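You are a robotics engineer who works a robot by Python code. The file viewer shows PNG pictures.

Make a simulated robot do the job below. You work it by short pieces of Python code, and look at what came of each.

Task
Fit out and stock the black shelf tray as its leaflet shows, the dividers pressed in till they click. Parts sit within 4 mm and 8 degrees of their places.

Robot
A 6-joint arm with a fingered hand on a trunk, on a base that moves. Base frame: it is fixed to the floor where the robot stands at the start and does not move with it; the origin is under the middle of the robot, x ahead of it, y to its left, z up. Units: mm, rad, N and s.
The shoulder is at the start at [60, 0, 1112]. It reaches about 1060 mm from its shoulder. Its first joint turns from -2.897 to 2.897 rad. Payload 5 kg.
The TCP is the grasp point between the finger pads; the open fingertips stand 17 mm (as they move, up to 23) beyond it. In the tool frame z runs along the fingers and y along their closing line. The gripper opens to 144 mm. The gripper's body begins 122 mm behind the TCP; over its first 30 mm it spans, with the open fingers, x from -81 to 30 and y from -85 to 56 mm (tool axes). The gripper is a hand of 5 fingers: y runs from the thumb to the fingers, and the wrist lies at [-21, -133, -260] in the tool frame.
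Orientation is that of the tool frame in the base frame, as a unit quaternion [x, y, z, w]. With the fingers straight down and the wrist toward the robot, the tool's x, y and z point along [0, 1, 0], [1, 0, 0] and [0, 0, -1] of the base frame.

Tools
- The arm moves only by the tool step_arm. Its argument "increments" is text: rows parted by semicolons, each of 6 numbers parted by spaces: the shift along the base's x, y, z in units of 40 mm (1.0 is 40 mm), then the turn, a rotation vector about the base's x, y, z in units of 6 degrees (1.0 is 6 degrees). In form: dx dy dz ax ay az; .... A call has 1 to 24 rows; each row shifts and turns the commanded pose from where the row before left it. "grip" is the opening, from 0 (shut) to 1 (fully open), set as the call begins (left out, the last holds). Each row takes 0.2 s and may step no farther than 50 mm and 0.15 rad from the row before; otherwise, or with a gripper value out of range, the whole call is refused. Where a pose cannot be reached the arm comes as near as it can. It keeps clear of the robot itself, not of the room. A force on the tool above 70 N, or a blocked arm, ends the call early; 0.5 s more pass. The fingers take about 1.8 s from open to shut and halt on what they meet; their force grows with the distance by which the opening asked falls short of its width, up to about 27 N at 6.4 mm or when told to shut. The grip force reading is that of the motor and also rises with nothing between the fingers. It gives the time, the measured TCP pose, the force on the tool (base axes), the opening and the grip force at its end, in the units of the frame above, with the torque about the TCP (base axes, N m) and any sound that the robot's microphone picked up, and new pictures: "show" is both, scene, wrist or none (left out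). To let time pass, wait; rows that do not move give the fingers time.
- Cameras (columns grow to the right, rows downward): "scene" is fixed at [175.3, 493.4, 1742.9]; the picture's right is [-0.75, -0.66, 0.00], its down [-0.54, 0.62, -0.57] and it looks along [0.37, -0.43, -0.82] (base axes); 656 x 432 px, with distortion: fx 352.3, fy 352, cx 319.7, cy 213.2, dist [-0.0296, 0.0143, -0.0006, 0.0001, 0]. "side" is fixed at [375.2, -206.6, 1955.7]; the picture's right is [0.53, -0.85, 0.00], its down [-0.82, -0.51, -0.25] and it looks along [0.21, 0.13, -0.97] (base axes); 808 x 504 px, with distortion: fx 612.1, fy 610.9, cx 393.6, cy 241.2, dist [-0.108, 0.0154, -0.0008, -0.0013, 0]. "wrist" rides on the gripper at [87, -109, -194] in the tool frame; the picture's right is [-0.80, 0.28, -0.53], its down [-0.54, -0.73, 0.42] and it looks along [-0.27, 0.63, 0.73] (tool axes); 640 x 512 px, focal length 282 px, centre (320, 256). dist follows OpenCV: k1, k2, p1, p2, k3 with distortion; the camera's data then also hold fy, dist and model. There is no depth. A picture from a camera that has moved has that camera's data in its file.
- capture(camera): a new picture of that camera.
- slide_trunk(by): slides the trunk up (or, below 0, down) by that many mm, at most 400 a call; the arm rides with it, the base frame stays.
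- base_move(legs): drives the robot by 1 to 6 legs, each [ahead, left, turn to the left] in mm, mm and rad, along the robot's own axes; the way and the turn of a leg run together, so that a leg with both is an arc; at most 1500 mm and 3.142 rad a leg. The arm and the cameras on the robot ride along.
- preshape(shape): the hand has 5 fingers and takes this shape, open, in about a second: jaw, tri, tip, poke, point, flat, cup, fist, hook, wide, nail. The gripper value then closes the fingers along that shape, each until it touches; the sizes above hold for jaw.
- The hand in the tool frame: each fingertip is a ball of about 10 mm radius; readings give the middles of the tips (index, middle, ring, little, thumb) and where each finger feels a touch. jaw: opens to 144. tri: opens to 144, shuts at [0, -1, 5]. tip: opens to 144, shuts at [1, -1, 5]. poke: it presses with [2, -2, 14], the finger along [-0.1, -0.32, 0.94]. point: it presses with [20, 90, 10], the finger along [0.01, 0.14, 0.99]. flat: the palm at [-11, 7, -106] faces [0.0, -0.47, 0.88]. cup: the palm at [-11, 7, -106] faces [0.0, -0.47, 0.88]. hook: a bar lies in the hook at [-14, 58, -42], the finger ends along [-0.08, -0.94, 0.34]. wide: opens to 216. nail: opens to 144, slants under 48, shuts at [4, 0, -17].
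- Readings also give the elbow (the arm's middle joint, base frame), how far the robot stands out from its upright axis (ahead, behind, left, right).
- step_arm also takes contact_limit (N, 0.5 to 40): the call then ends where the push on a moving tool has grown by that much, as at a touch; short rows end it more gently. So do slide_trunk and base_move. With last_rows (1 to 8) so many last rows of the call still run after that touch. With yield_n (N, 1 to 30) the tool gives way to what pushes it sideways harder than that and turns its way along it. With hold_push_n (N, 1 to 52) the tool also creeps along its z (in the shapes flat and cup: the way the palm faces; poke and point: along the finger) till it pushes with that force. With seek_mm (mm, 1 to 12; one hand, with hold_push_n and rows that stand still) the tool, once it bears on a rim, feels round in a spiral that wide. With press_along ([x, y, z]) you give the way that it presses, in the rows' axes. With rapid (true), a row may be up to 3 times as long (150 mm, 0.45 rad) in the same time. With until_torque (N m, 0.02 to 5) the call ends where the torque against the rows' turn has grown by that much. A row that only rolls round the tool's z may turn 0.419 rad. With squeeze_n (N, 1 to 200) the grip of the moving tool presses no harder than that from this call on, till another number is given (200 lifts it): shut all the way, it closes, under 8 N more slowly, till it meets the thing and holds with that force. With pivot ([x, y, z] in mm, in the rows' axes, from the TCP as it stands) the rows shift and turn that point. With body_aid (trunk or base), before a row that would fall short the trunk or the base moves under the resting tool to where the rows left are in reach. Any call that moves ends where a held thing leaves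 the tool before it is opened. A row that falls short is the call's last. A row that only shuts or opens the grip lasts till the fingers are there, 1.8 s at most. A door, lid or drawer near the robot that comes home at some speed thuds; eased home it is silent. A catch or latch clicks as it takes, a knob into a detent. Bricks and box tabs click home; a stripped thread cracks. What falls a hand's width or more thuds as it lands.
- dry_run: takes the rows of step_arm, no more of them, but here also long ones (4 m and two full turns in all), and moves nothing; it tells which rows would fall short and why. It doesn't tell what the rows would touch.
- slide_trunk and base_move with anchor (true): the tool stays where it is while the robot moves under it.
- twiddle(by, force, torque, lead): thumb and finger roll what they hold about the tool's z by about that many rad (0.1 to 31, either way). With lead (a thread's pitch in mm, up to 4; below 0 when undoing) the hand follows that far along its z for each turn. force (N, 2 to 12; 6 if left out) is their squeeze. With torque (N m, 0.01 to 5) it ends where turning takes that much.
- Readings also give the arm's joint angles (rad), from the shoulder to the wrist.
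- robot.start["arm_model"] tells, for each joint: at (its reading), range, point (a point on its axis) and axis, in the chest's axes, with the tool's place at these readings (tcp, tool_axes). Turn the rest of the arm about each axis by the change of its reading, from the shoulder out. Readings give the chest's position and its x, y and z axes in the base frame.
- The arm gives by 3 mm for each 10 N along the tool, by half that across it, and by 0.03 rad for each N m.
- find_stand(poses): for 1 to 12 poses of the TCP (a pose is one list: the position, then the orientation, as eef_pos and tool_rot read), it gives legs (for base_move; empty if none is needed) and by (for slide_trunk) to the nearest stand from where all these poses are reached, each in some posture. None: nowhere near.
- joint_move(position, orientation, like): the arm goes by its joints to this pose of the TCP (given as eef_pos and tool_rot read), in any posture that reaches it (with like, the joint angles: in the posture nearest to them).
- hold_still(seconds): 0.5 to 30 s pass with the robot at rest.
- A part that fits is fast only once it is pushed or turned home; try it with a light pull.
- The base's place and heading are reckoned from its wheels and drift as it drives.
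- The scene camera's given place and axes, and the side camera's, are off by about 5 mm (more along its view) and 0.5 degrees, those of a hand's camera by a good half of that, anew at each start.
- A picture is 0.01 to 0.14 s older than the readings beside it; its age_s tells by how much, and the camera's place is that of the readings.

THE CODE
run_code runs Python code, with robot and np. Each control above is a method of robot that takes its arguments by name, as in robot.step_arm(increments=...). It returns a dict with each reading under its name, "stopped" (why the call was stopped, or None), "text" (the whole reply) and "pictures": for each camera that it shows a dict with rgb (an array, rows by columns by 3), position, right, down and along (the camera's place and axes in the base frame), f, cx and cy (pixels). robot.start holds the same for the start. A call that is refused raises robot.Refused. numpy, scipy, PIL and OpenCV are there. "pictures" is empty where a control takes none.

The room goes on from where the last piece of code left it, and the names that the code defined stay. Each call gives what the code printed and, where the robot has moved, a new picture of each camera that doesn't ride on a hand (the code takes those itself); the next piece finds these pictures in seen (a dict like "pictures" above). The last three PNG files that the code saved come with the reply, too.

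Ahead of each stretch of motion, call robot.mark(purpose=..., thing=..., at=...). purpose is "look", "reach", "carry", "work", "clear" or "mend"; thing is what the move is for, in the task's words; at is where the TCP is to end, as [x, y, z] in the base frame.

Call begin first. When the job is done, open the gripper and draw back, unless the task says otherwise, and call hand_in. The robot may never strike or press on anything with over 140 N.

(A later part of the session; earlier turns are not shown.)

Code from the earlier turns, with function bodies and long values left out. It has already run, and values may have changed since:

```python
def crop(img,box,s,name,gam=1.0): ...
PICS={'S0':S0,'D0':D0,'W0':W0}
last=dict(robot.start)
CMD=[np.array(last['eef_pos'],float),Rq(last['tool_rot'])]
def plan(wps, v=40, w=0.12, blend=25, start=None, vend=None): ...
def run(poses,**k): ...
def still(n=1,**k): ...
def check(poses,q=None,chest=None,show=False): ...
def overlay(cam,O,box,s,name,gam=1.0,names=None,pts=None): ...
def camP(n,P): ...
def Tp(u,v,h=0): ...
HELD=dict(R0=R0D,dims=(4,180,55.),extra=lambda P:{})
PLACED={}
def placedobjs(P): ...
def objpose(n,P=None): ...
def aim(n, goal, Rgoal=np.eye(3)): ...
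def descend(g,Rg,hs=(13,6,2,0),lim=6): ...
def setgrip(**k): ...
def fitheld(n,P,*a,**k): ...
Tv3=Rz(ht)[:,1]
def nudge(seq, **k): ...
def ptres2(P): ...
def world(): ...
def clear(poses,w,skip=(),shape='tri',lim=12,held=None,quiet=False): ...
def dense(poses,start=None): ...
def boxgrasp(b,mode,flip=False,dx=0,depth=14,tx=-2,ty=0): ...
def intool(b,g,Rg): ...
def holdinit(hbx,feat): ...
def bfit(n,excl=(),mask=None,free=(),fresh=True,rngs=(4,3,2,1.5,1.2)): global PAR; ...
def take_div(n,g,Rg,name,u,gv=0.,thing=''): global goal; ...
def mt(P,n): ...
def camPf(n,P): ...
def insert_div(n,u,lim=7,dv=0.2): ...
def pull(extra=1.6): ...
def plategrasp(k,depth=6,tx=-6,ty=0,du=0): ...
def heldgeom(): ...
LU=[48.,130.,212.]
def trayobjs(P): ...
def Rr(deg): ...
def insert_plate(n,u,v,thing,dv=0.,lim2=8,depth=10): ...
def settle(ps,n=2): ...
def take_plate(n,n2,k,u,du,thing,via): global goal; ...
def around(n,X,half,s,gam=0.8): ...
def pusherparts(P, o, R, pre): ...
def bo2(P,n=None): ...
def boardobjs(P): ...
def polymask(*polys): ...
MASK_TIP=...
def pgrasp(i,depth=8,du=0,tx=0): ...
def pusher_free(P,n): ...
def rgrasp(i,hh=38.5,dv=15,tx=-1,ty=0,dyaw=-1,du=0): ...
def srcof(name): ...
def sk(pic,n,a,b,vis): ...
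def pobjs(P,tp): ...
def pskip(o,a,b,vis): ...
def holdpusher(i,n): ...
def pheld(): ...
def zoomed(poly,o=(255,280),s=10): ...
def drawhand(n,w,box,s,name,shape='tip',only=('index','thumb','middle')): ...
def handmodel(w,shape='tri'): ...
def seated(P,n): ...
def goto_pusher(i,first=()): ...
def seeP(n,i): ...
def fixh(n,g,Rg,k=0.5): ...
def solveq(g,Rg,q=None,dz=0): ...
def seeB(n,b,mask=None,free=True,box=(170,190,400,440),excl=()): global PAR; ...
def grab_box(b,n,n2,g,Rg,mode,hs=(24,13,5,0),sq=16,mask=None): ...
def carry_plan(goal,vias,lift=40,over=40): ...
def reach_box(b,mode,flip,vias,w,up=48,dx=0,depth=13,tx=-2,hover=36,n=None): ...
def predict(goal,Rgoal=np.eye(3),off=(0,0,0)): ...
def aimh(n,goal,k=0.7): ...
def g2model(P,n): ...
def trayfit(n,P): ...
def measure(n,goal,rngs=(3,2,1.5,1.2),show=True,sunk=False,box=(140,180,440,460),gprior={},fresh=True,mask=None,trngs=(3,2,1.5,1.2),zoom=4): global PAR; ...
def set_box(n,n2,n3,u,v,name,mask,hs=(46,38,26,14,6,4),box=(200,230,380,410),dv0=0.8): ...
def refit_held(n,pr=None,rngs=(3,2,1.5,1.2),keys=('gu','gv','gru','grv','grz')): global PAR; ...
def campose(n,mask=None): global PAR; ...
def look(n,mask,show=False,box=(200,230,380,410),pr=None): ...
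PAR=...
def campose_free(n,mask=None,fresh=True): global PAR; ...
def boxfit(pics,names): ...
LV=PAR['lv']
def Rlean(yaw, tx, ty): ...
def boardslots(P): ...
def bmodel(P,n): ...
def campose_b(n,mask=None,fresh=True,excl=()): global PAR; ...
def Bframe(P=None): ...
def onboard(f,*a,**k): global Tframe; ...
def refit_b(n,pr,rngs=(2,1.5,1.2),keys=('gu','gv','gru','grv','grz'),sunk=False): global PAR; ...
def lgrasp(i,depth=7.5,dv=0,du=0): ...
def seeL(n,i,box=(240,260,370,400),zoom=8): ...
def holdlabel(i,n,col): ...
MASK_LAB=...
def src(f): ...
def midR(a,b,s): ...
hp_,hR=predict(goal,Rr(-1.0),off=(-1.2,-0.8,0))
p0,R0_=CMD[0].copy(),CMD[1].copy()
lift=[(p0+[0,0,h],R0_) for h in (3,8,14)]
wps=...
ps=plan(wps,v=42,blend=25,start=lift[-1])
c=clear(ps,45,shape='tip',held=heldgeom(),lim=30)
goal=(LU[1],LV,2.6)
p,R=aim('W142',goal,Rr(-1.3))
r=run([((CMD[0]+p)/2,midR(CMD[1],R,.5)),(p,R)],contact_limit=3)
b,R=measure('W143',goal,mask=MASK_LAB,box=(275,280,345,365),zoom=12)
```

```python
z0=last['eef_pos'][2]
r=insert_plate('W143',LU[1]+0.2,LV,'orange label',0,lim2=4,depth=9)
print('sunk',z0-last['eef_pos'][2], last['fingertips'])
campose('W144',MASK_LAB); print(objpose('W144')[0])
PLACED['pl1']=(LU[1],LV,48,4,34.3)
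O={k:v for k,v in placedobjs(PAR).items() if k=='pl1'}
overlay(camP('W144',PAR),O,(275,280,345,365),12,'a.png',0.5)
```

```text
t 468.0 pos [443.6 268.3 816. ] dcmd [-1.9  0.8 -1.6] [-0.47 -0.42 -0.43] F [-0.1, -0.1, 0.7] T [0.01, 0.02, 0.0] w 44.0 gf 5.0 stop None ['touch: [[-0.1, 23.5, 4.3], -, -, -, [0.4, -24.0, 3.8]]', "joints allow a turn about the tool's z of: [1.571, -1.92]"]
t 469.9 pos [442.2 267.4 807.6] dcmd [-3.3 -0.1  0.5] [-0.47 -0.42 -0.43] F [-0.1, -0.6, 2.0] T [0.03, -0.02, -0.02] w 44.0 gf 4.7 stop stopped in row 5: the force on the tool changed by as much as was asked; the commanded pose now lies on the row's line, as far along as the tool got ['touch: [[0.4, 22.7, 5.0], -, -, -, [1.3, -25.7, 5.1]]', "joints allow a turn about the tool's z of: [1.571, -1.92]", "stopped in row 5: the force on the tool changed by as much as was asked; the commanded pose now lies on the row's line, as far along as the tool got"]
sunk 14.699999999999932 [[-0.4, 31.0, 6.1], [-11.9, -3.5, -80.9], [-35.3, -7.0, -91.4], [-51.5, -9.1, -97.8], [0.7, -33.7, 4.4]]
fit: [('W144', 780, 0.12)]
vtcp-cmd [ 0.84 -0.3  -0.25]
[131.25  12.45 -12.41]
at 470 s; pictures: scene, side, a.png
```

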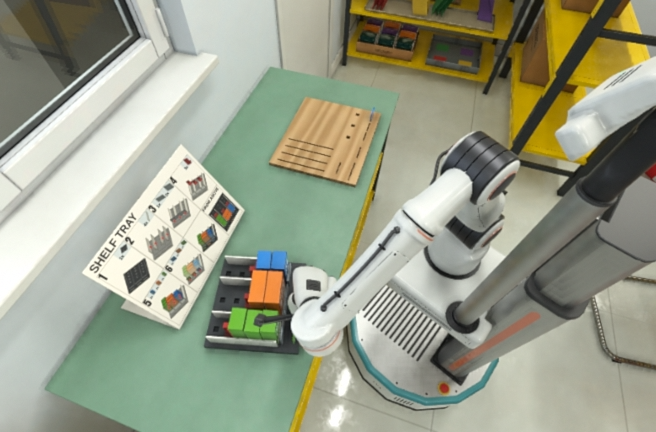

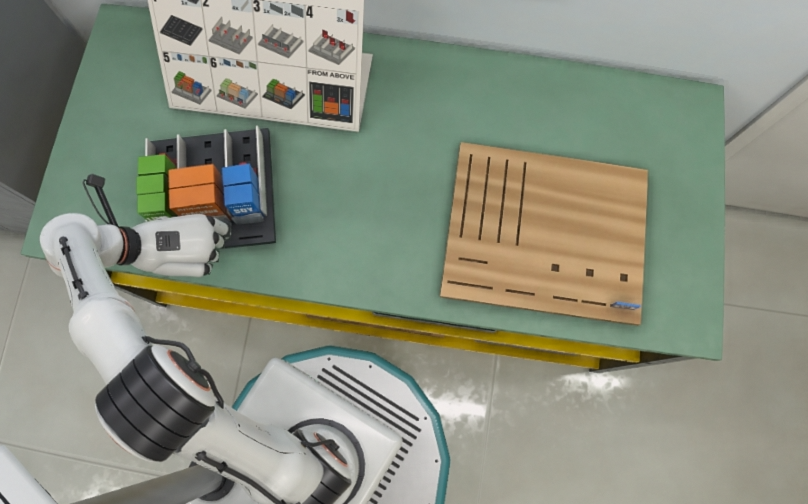

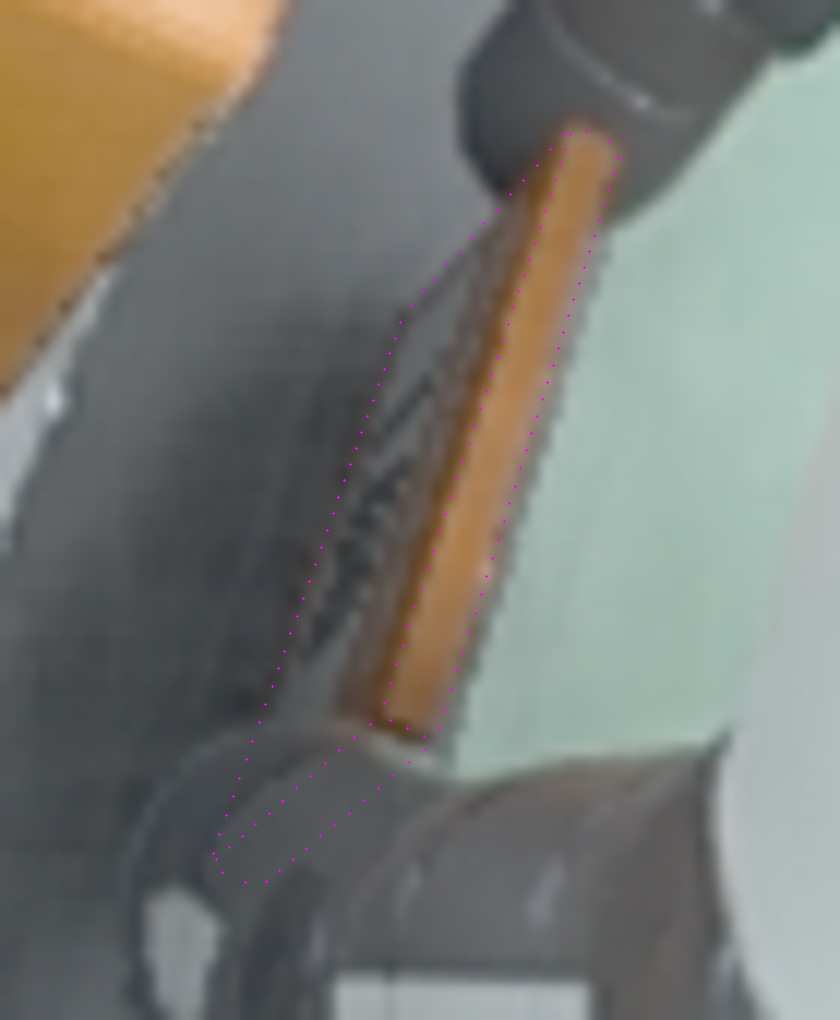

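```python
g,Rg=lgrasp(2)
p0,R0_=CMD[0].copy(),CMD[1].copy()
hov=g+[1.5,1.0,25]
wps=[(p0+[0,0,50]-Tv3*4,R0_),(np.array([560,100,900.]),midR(R0_,Rg,.25)),(np.array([660,-130,900.]),midR(R0_,Rg,.55)),(hov+[0,0,30],Rg),(hov,Rg)]
ps=plan(wps,v=45,blend=22)
check(ps); c=clear(ps,56,shape='tip',lim=25); c2=clear((p0,R0_),56,shape='tip',lim=25); clear((g,Rg),56,shape='tip',lim=25)
assert min(c,c2)>1.5
robot.mark(purpose='clear',thing='orange label',at=list(CMD[0]+[0,0,50]))
r=still(1,grip=0.39)
HELD.clear()
campose_free('W145',MASK_TIP)
O={k:v for k,v in placedobjs(PAR).items() if k in('pl0','pl1')}
overlay(camP('W145',PAR),O,(235,280,345,440),7,'b.png',0.5)
robot.mark(purpose='reach',thing='blue label',at=list(g))
r=run(ps)
d=seeL('W146',2,box=(230,260,370,420),zoom=7)
```

```text
22 rows; max err 0.0 max dq [0.12 0.08 0.09 0.06 0.09 0.09] min|q5| 0.49 end [ 0.5   0.34  1.85 -0.88  0.49  1.23]
clearance {'L2': (11.8, 'thumb0', 21), 'pf1': (22.5, 'thumb0', 0), 'pl0': (12.7, 'thumb0', 0), 'pl1': (8.5, 'thumb0', 0)}
clearance {'tray': (12.3, 'thumb0', 0), 'pf0': (23.1, 'thumb0', 0), 'pf1': (19.3, 'thumb0', 0), 'pf2': (22.7, 'index0', 0), 'pl0': (6.3, 'thumb0', 0), 'pl1': (2.9, 'thumb0', 0)}
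clearance {'board': (15.3, 'thumb0', 0), 'L2': (3.5, 'thumb0', 0)}
t 471.4 pos [442.  266.9 807.4] dcmd [-0.2 -0.5 -0.2] [-0.02 -0.01  0.25] F [0.5, 0.0, 0.0] T [0.01, -0.05, 0.0] w 56.2 gf 0.0 stop None ['mean force: [0.08, -0.28, 0.72]', "joints allow a turn about the tool's z of: [1.571, -1.92]"]
fit: [('W145', 678, 0.2)]
t 476.9 pos [ 764.6 -499.2  832.3] dcmd [ 3.9  1.3 -0.5] [ 0.37 -0.26 -0.07] F [-0.9, -0.5, 0.8] T [0.0, -0.01, 0.04] w 56.5 gf 0.1 stop None ["joints allow a turn about the tool's z of: [2.094, -0.175]"]
fit: [('W146', 641, 0.15)]
vtcp-cmd [ 2.72 -0.43 -0.19] [ 0.07 -0.32  0.06]
tips vs label [[38.41, 3.64, 17.37], [-39.5, 3.56, 17.11]] read [[0.1, 37.6, 5.8], [-0.1, -40.3, 3.7]]
at 477 s; pictures: scene, side, b.png, a.png
```

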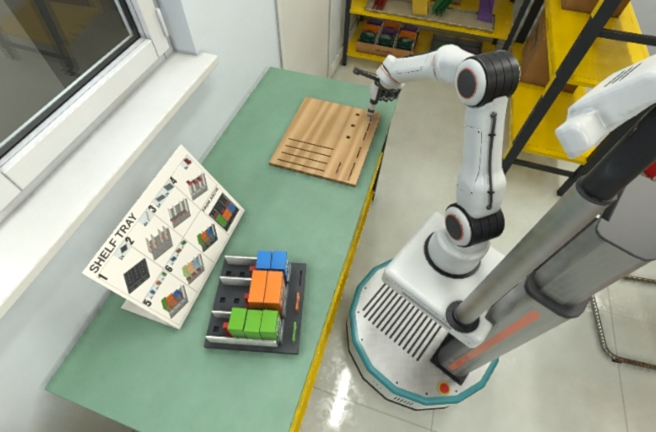

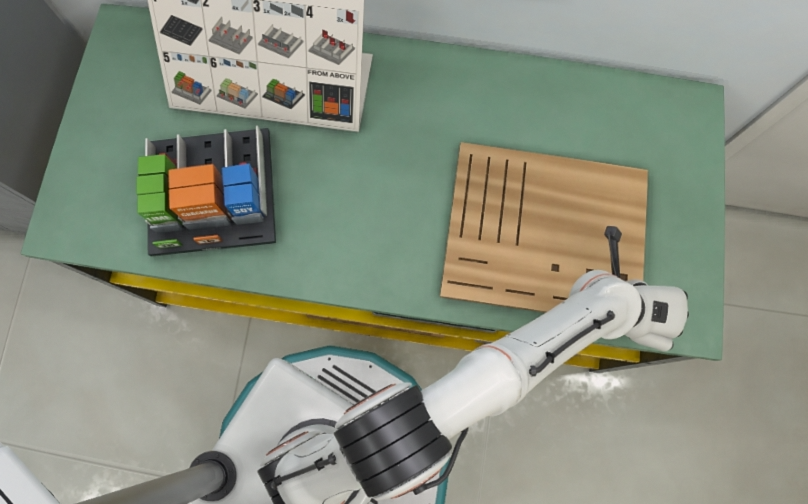

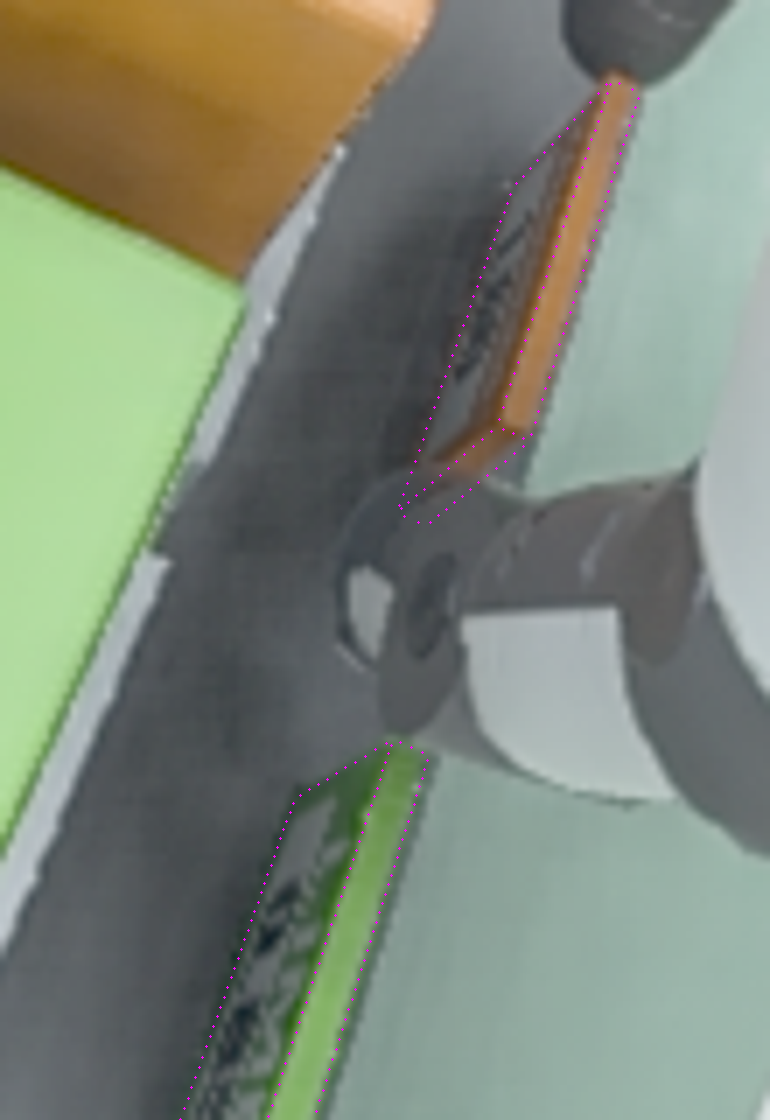

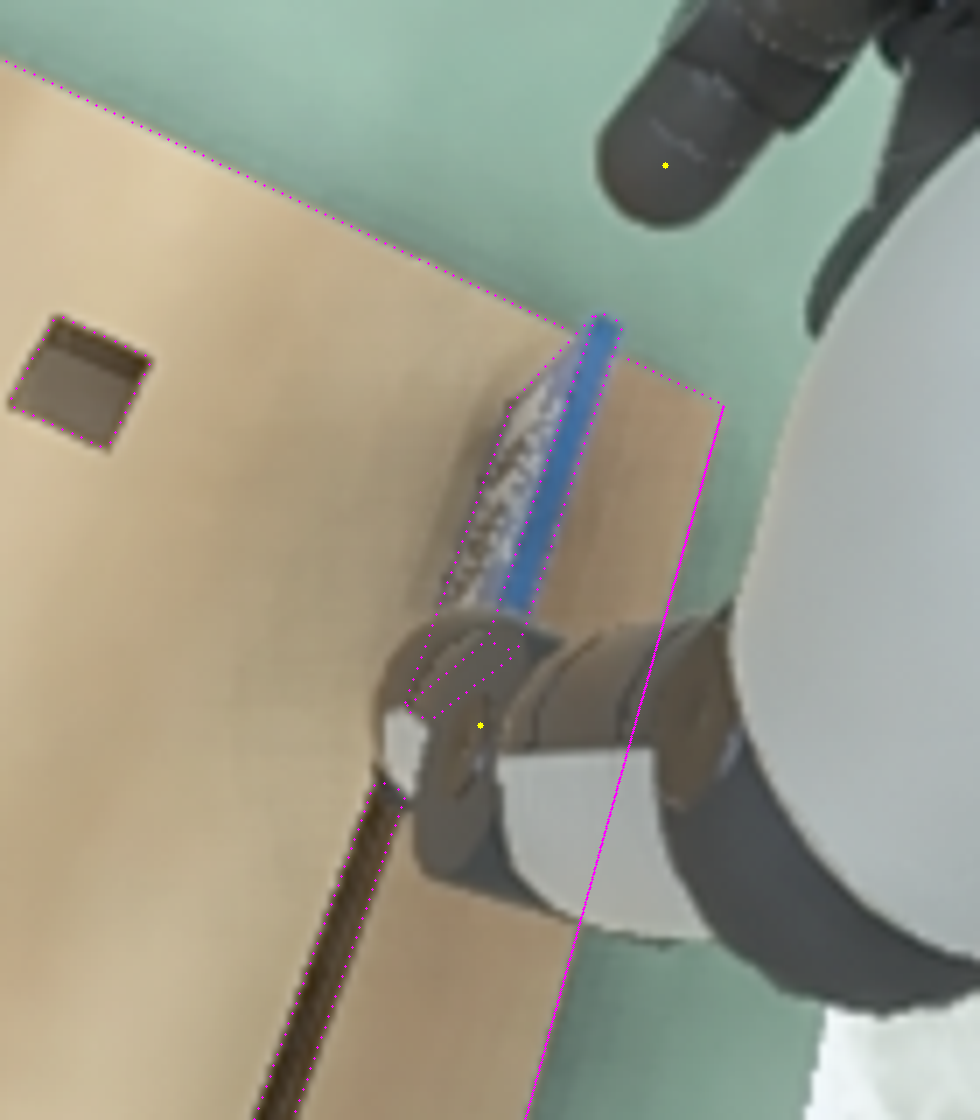

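```python
g1,R1=fixh('W146',g,Rg,0.6); descend(g1+[0,0,0.3],R1,hs=(15,7,2,0),lim=3)
d=seeL('W147',2)
```

```text
t 478.5 pos [ 761.3 -502.9  808.3] dcmd [ 3.7 -1.6  0. ] [0.07 0.06 0.07] F [-0.1, -0.2, -0.1] T [0.02, -0.01, -0.02] w 56.5 gf 0.1 stop None ["joints allow a turn about the tool's z of: [2.269, -0.175]"]
fit: [('W147', 667, 0.14)]
vtcp-cmd [ 2.17 -1.4  -0.76] [-0.21 -0.15  0.15]
tips vs label [[38.58, -0.44, -7.72], [-39.33, -0.56, -8.15]] read [[0.1, 37.6, 5.8], [-0.1, -40.3, 3.7]]
at 479 s; pictures: scene, side, a.png
```

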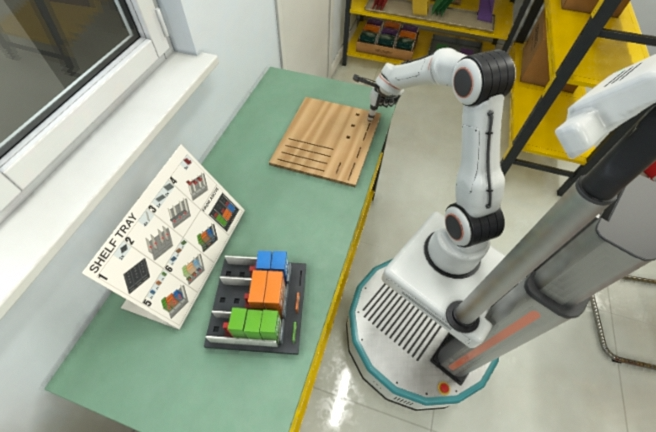

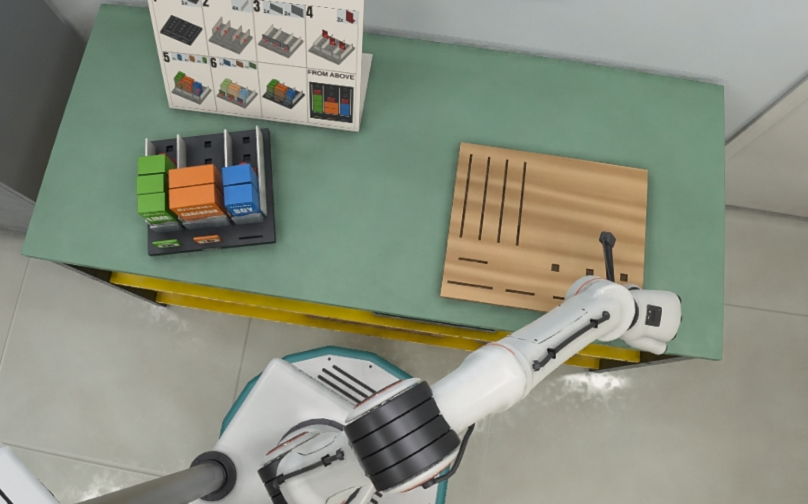

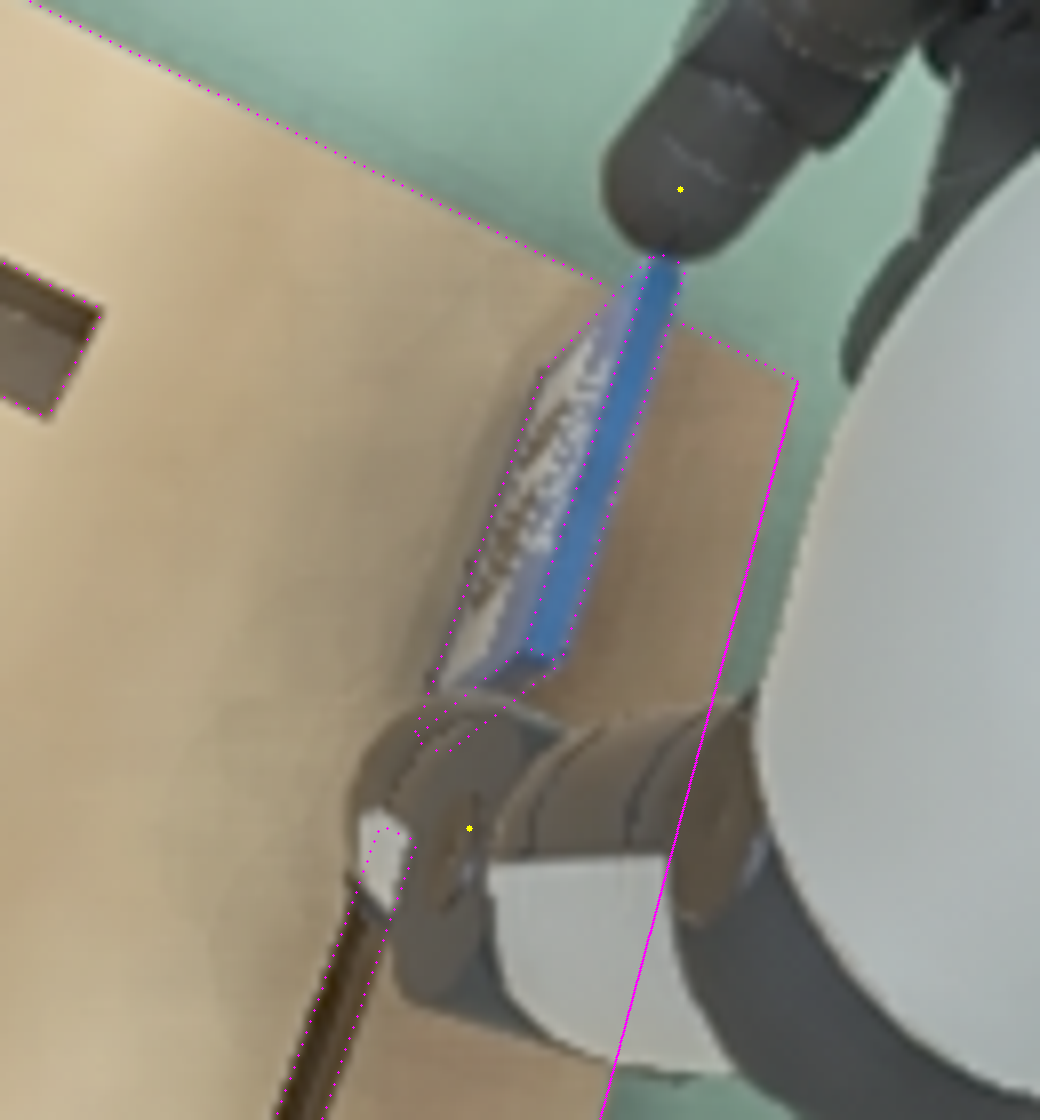

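```python
r=still(1,grip=0.0,squeeze_n=5)
d=seeL('W148',2)
```

```text
t 479.6 pos [ 760.5 -502.8  807.1] dcmd [ 2.9 -1.5 -1.2] [0.19 0.08 0.08] F [-0.8, 1.5, -0.2] T [0.0, 0.01, 0.02] w 43.4 gf 5.4 stop None ['mean force: [-0.09, 0.19, -0.04]', 'touch: [[0.0, 22.7, 6.3], -, -, -, [0.9, -24.9, 4.3]]', "joints allow a turn about the tool's z of: [2.269, -0.175]"]
fit: [('W148', 665, 0.14)]
vtcp-cmd [ 2.52 -2.28 -0.29] [-0.04 -0.07  0.16]
tips vs label [[32.81, -0.39, -7.48], [-32.01, -0.65, -7.44]] read [[0.8, 30.9, 6.4], [-0.1, -33.9, 3.8]]
at 480 s; pictures: scene, side, a.png
```

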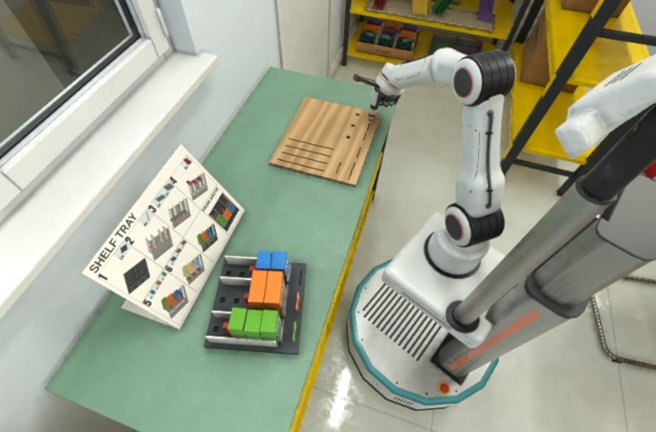

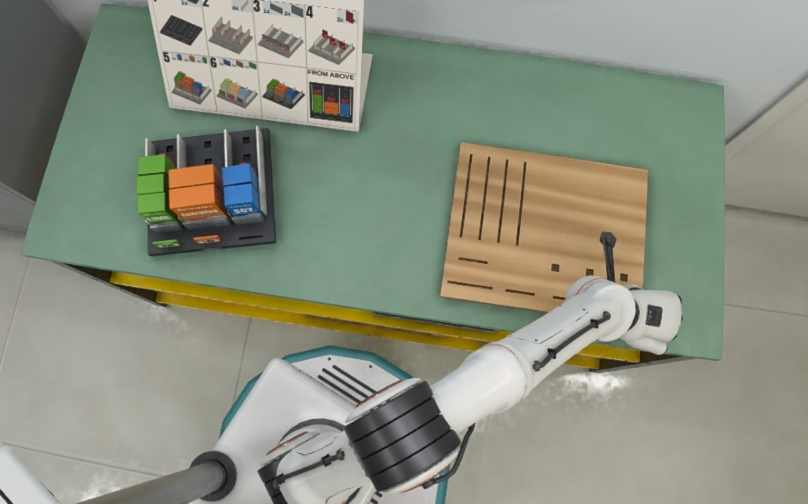

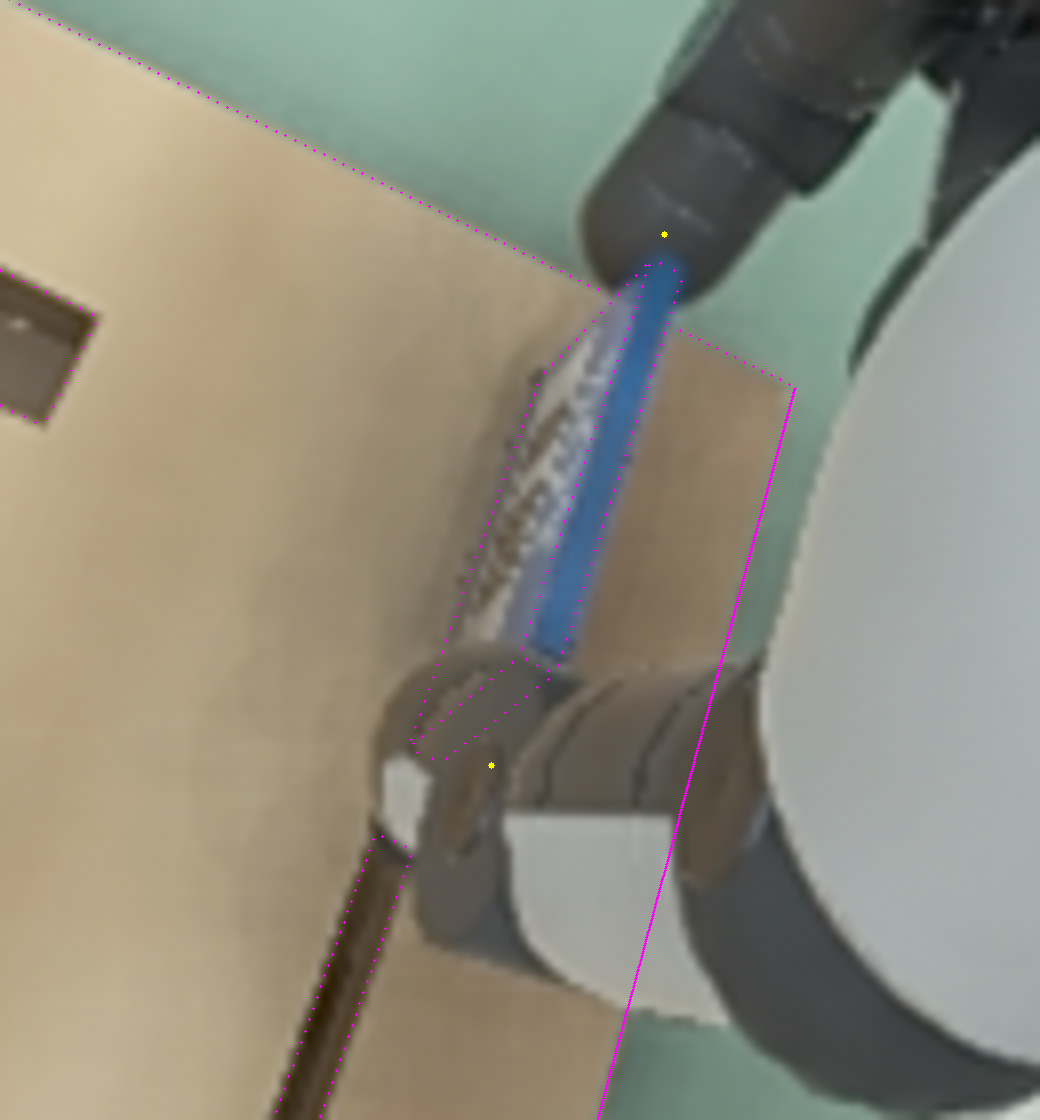

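```python
holdlabel(2,'W148','blue')
setgrip(gu=PAR['gu']+0.9)
goal=(LU[2],LV,8.5)
hp_,hR=predict(goal,Rr(-1.0),off=(-1.5,0,-0.4))
p0,R0_=CMD[0].copy(),CMD[1].copy()
lift=[(p0+[0,0,h],R0_) for h in (3,8,14)]
wps=[(p0+[0,0,62],R0_),(np.array([680,-230,900.]),midR(R0_,hR,.35)),(np.array([595,20,900.]),midR(R0_,hR,.7)),(hp_+[0,0,62]-Tv3*10,hR),(hp_,hR)]
ps=plan(wps,v=42,blend=25,start=lift[-1])
check(lift+ps); c=clear(ps,45,shape='tip',held=heldgeom(),lim=30)
assert c>3 and len(ps)<=24
robot.mark(purpose='carry',thing='blue label',at=list(hp_))
r=run(lift)
if not r['stopped'] and 41<r['gripper_width']<48 and abs(r['force'][2])<3:
    r=run(ps)
    b,R=measure('W149',goal,mask=MASK_LAB,box=(265,265,365,375),zoom=9)
    print(last['fingertips'])
```

```text
[-1.82, 1.35, 2.96, 0.0, 0.0, 0.0]
25 rows; max err 0.0 max dq [0.12 0.08 0.09 0.07 0.08 0.1 ] min|q5| 0.45 end [-1.23  0.23  2.03 -1.12  1.49  2.12]
clearance {'board': (27.1, 'held', 0), 'tray': (8.5, 'held', 21), 'pd2': (29.1, 'thumb0', 21), 'pf1': (19.0, 'thumb0', 21), 'pf2': (18.6, 'thumb0', 21), 'bR1': (25.6, 'thumb0', 21), 'bM1': (24.2, 'thumb0', 21), 'pl1': (16.8, 'thumb0', 21), 'bench': (26.3, 'held', 21)}
t 480.7 pos [ 759.9 -502.9  822. ] dcmd [ 2.3 -1.6 -0.3] [0.19 0.08 0.08] F [-1.3, -1.3, -0.4] T [0.02, 0.01, 0.0] w 41.9 gf 4.8 stop None ['touch: [[0.0, 23.9, 6.9], -, -, -, [-0.3, -24.4, 5.4]]', "joints allow a turn about the tool's z of: [2.269, -0.175]"]
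t 486.1 pos [497.7 204.6 828.8] dcmd [ 3.5  1.8 -0.2] [ 0.09 -0.1   0.01] F [0.0, -0.2, 0.0] T [0.02, -0.03, -0.02] w 41.9 gf 4.7 stop None ['touch: [[0.3, 23.9, 5.9], -, -, -, [-0.7, -24.3, 5.0]]', "joints allow a turn about the tool's z of: [1.92, -1.745]"]
fit: [('W149', 753, 0.15)]
held (114, 0.23, 0.63) grip [-0.54, 1.39, 2.95, -0.19, 0.28, -0.31] | bottom off [2.07 2.85 9.1 ] rot [-0.12 -0.82 -0.18] | vtcp-cmd [1.94 0.32 0.21]
[[0.3, 30.4, 6.3], [-12.7, -3.3, -81.3], [-35.1, -7.4, -90.6], [-51.6, -7.8, -98.4], [-0.1, -33.9, 3.8]]
at 486 s; pictures: scene, side, a.png
```

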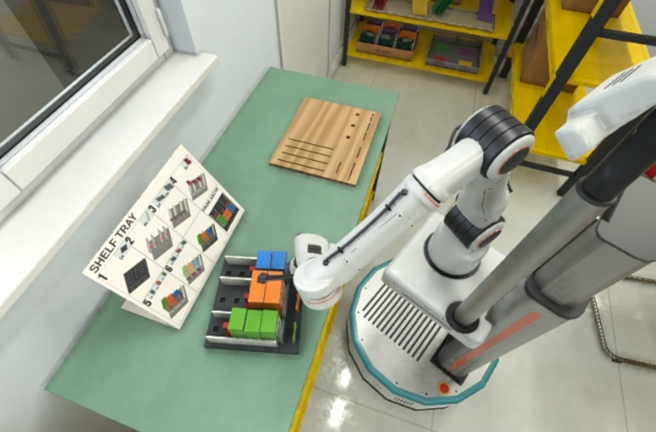

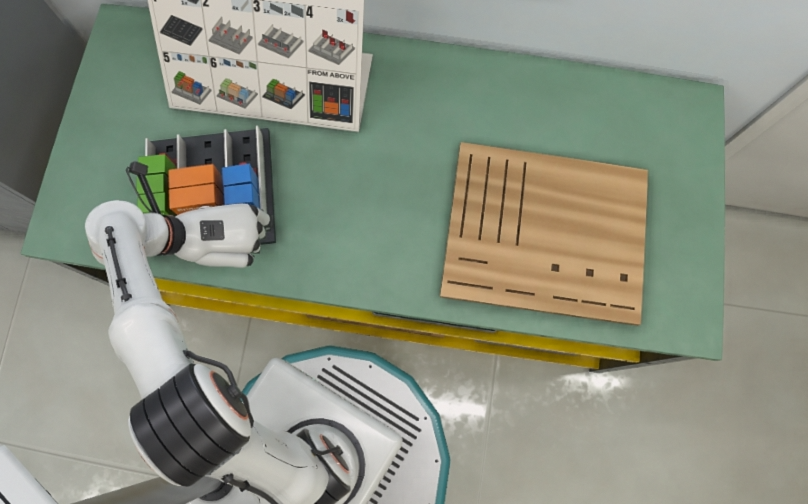

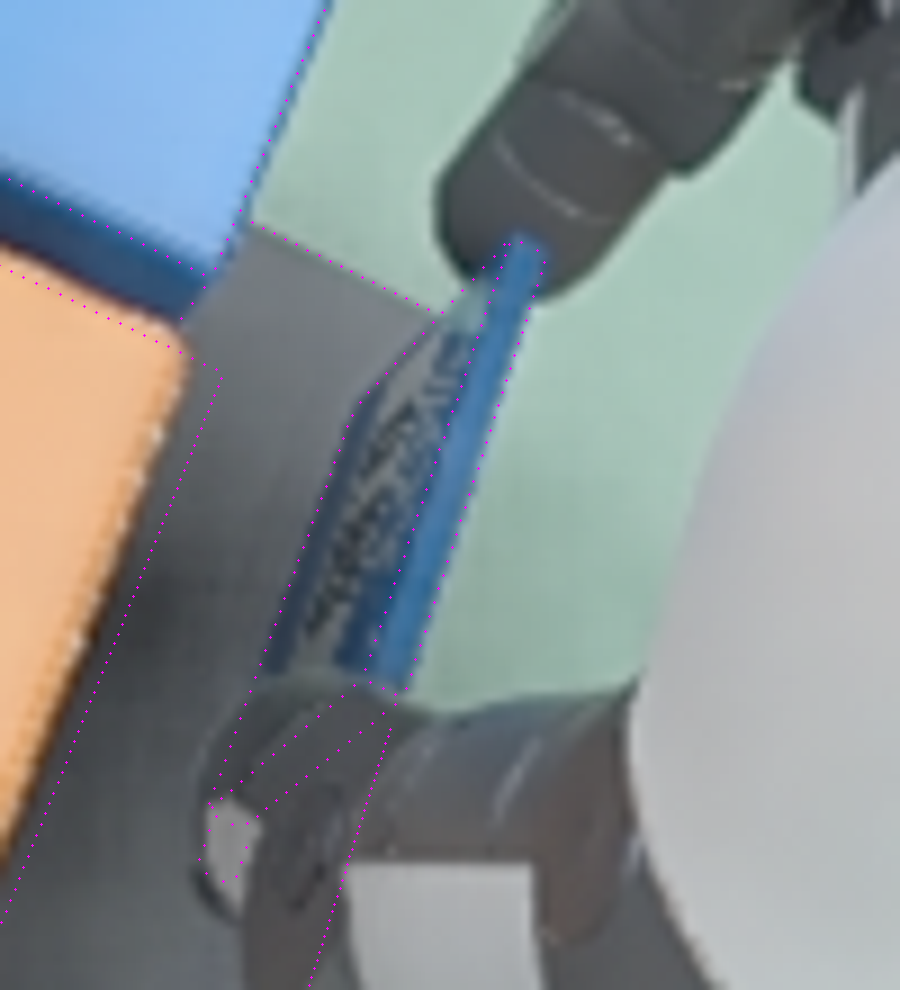

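```python
goal=(LU[2],LV,2.8)
p,R=aim('W149',(LU[2]+0.4,LV+0.4,2.8),Rr(-1.3))
print(p-CMD[0])
r=run([((CMD[0]+p)/2,midR(CMD[1],R,.5)),(p,R)],contact_limit=3)
b,R=measure('W150',goal,mask=MASK_LAB,box=(275,280,345,365),zoom=12)
crop(PICS['W150']['rgb'],(275,280,345,365),12,'b.png',0.5)
```

```text
[-3.24  0.04 -6.31]
t 487.0 pos [494.1 203.2 824.2] dcmd [3.2 0.4 1.5] [-0.05  0.14 -0.11] F [0.5, 0.2, 0.9] T [-0.02, -0.01, 0.05] w 41.9 gf 5.1 stop None ['touch: [[-0.2, 24.0, 6.1], -, -, -, [-0.3, -24.0, 5.0]]', "joints allow a turn about the tool's z of: [1.745, -1.745]"]
fit: [('W150', 721, 0.16)]
held (117, 0.24, 0.61) grip [-0.24, 1.33, 2.77, 0.17, 1.32, -0.63] | bottom off [0.88 0.65 2.64] rot [ 0.33 -0.3  -0.43] | vtcp-cmd [ 2.55 -0.4   0.23]
at 487 s; pictures: scene, side, a.png, b.png
```

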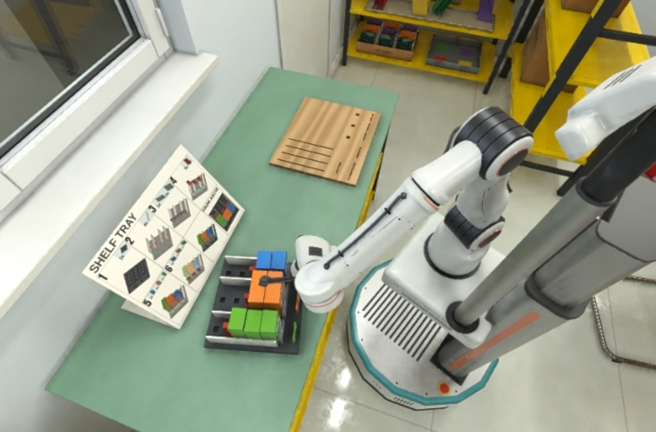

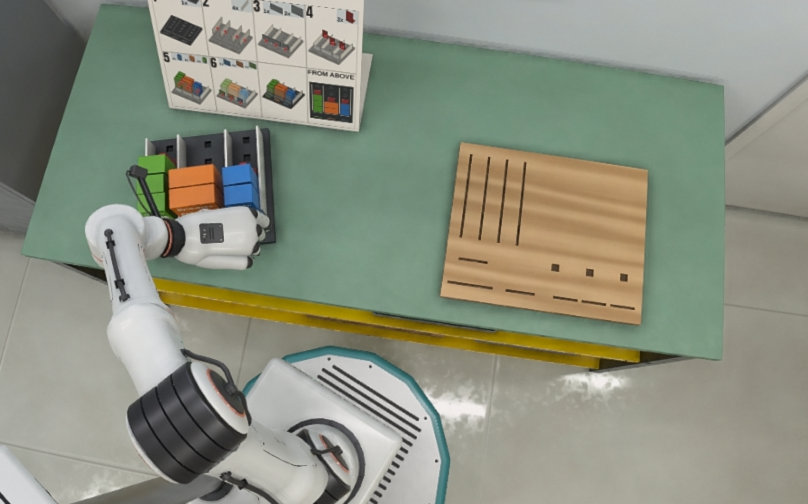

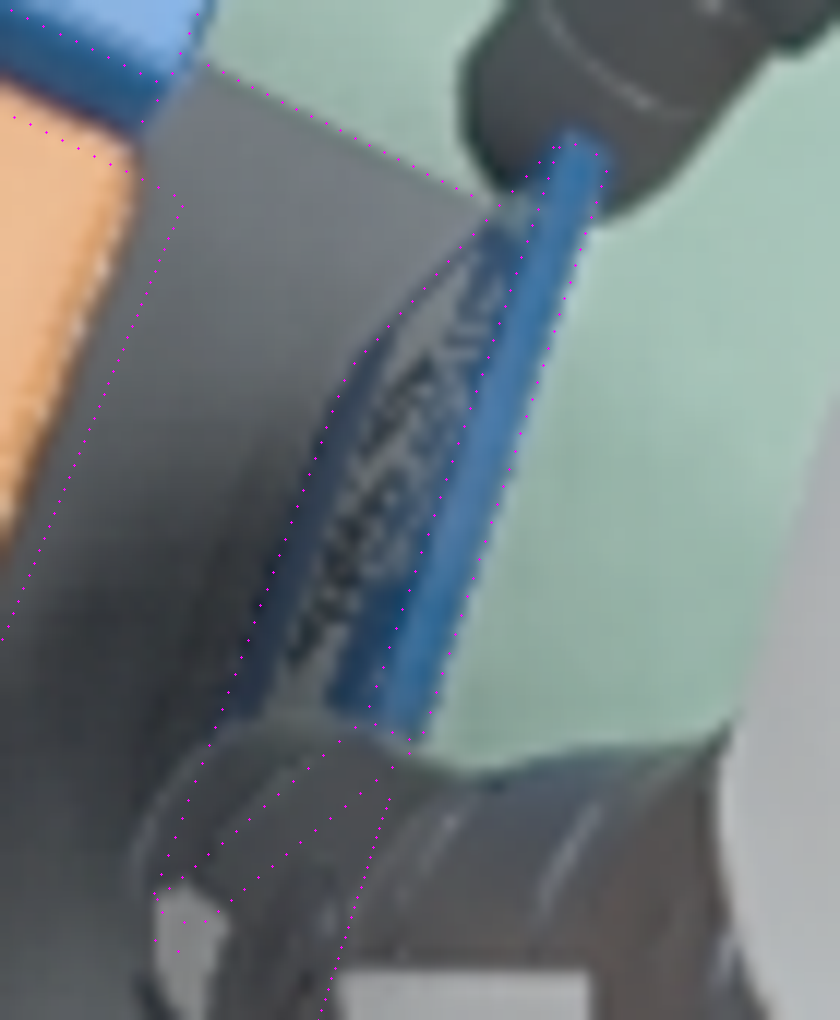

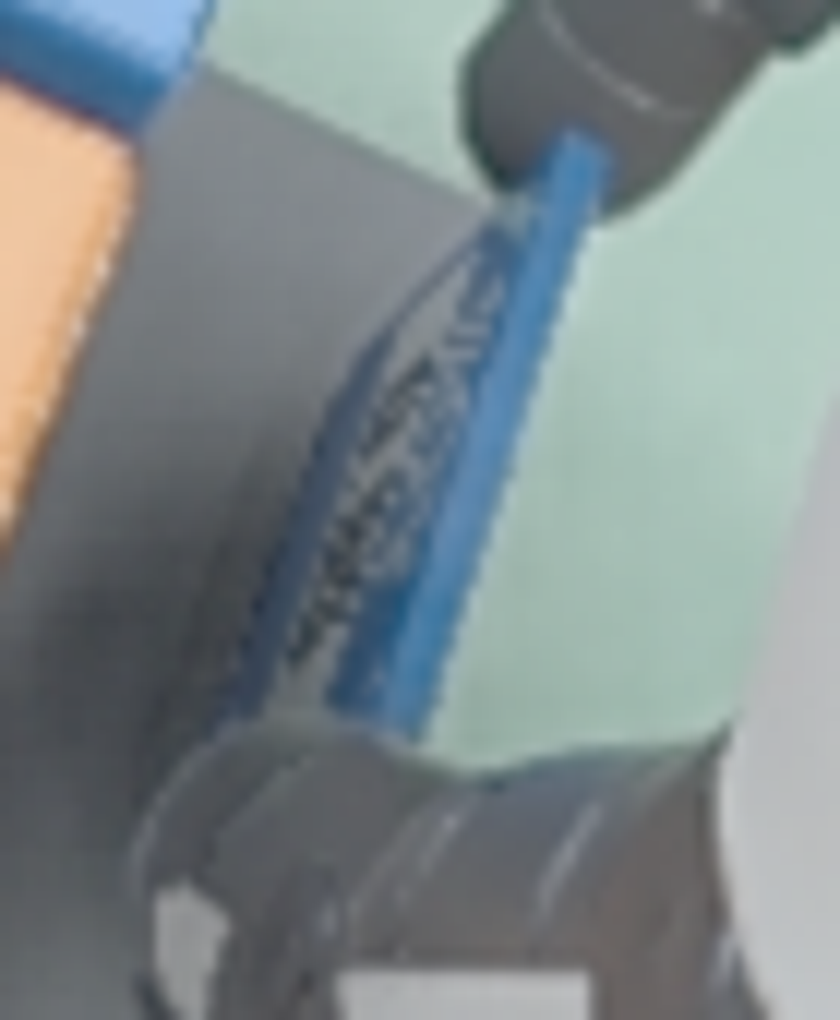

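```python
setgrip(grv=0.7,gu=-0.45)
print(objpose('W150')[0])
z0=last['eef_pos'][2]
r=insert_plate('W150',LU[2]+0.1,LV,'blue label',0,lim2=4,depth=9)
print('sunk',z0-last['eef_pos'][2], last['fingertips'])
campose('W151',MASK_LAB); print(objpose('W151')[0])
PLACED['pl2']=(LU[2],LV,48,4,34.3)
O={k:v for k,v in placedobjs(PAR).items() if k=='pl2'}
overlay(camP('W151',PAR),O,(275,280,345,365),12,'a.png',0.5)
```

```text
[213.15  13.59   2.64]
t 488.3 pos [492.1 202.5 816.3] dcmd [ 1.7 -0.4 -0.8] [ 0.36 -0.    0.03] F [-0.3, 0.5, -1.0] T [0.03, 0.0, 0.02] w 41.8 gf 5.3 stop None ['touch: [[0.1, 23.7, 5.8], -, -, -, [-0.1, -24.1, 5.0]]', "joints allow a turn about the tool's z of: [1.92, -1.571]"]
t 490.1 pos [493.  202.9 809. ] dcmd [2.6 0.  2.4] [ 0.4   0.25 -0.06] F [0.4, -0.3, 0.9] T [0.02, 0.04, 0.01] w 39.9 gf 4.9 stop stopped in row 5: the force on the tool changed by as much as was asked; the commanded pose now lies on the row's line, as far along as the tool got ['touch: [[-0.1, 24.5, 6.2], -, -, -, [0.4, -23.8, 3.5]]', "joints allow a turn about the tool's z of: [1.92, -1.396]", "stopped in row 5: the force on the tool changed by as much as was asked; the commanded pose now lies on the row's line, as far along as the tool got"]
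sunk 15.200000000000045 [[-0.4, 28.8, 5.5], [-12.7, -3.3, -81.3], [-35.1, -7.4, -90.6], [-51.6, -7.8, -98.4], [-0.2, -30.9, 3.2]]
fit: [('W151', 634, 0.13)]
vtcp-cmd [-0.83 -0.9  -0.91]
[211.91  12.14 -12.22]
at 490 s; pictures: scene, side, a.png
```

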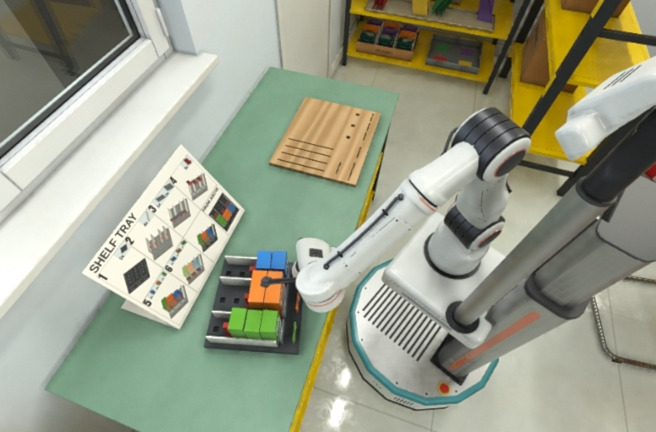

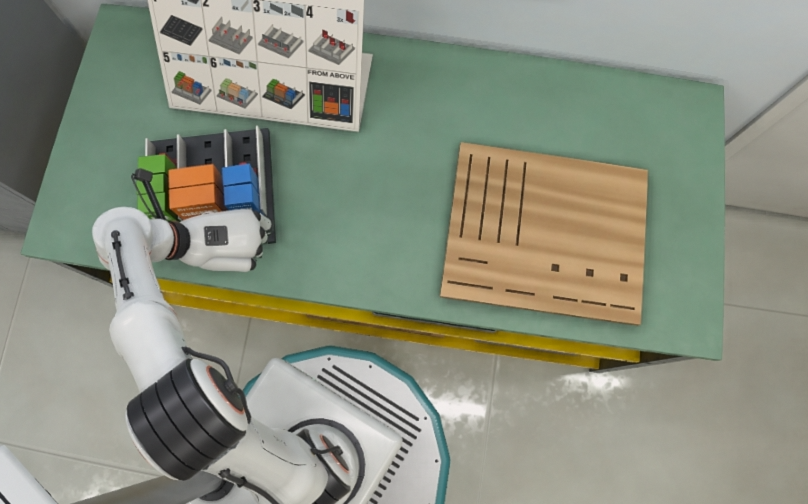

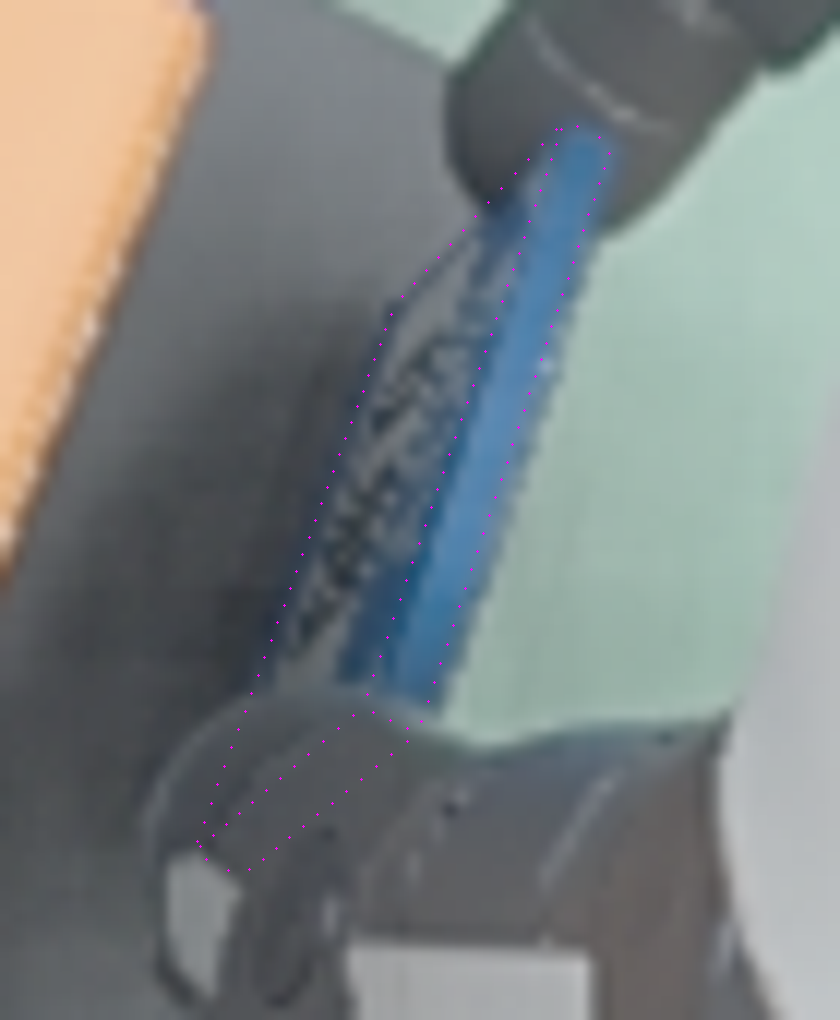

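```python
p0,R0_=CMD[0].copy(),CMD[1].copy()
c2=clear((p0,R0_),56,shape='tip',lim=25)
endp=Tp(265,-35,190)
robot.mark(purpose='clear',thing='blue label',at=list(endp))
r=still(1,grip=0.39)
HELD.clear()
campose_free('W152',MASK_TIP)
O={k:v for k,v in placedobjs(PAR).items() if k in('pl0','pl1','pl2')}
overlay(camP('W152',PAR),O,(205,270,345,500),5,'b.png',0.5)
crop(PICS['W152']['rgb'],(0,0,640,512),1.8,'a.png',0.7)
```

```text
clearance {'tray': (14.3, 'thumb0', 0), 'pf1': (18.9, 'thumb0', 0), 'pf2': (20.6, 'thumb0', 0), 'bM1': (24.8, 'thumb0', 0), 'pl1': (7.0, 'thumb0', 0), 'pl2': (2.8, 'thumb0', 0)}
t 491.8 pos [493.1 202.9 809.2] dcmd [0.1 0.  0.2] [ 0.04 -0.11 -0.  ] F [0.0, -1.1, 0.3] T [0.01, -0.03, -0.02] w 54.5 gf 0.0 stop None ['mean force: [0.05, 0.01, 0.0]', "joints allow a turn about the tool's z of: [1.92, -1.396]"]
fit: [('W152', 597, 0.12)]
at 492 s; pictures: scene, side, b.png, a.png
```

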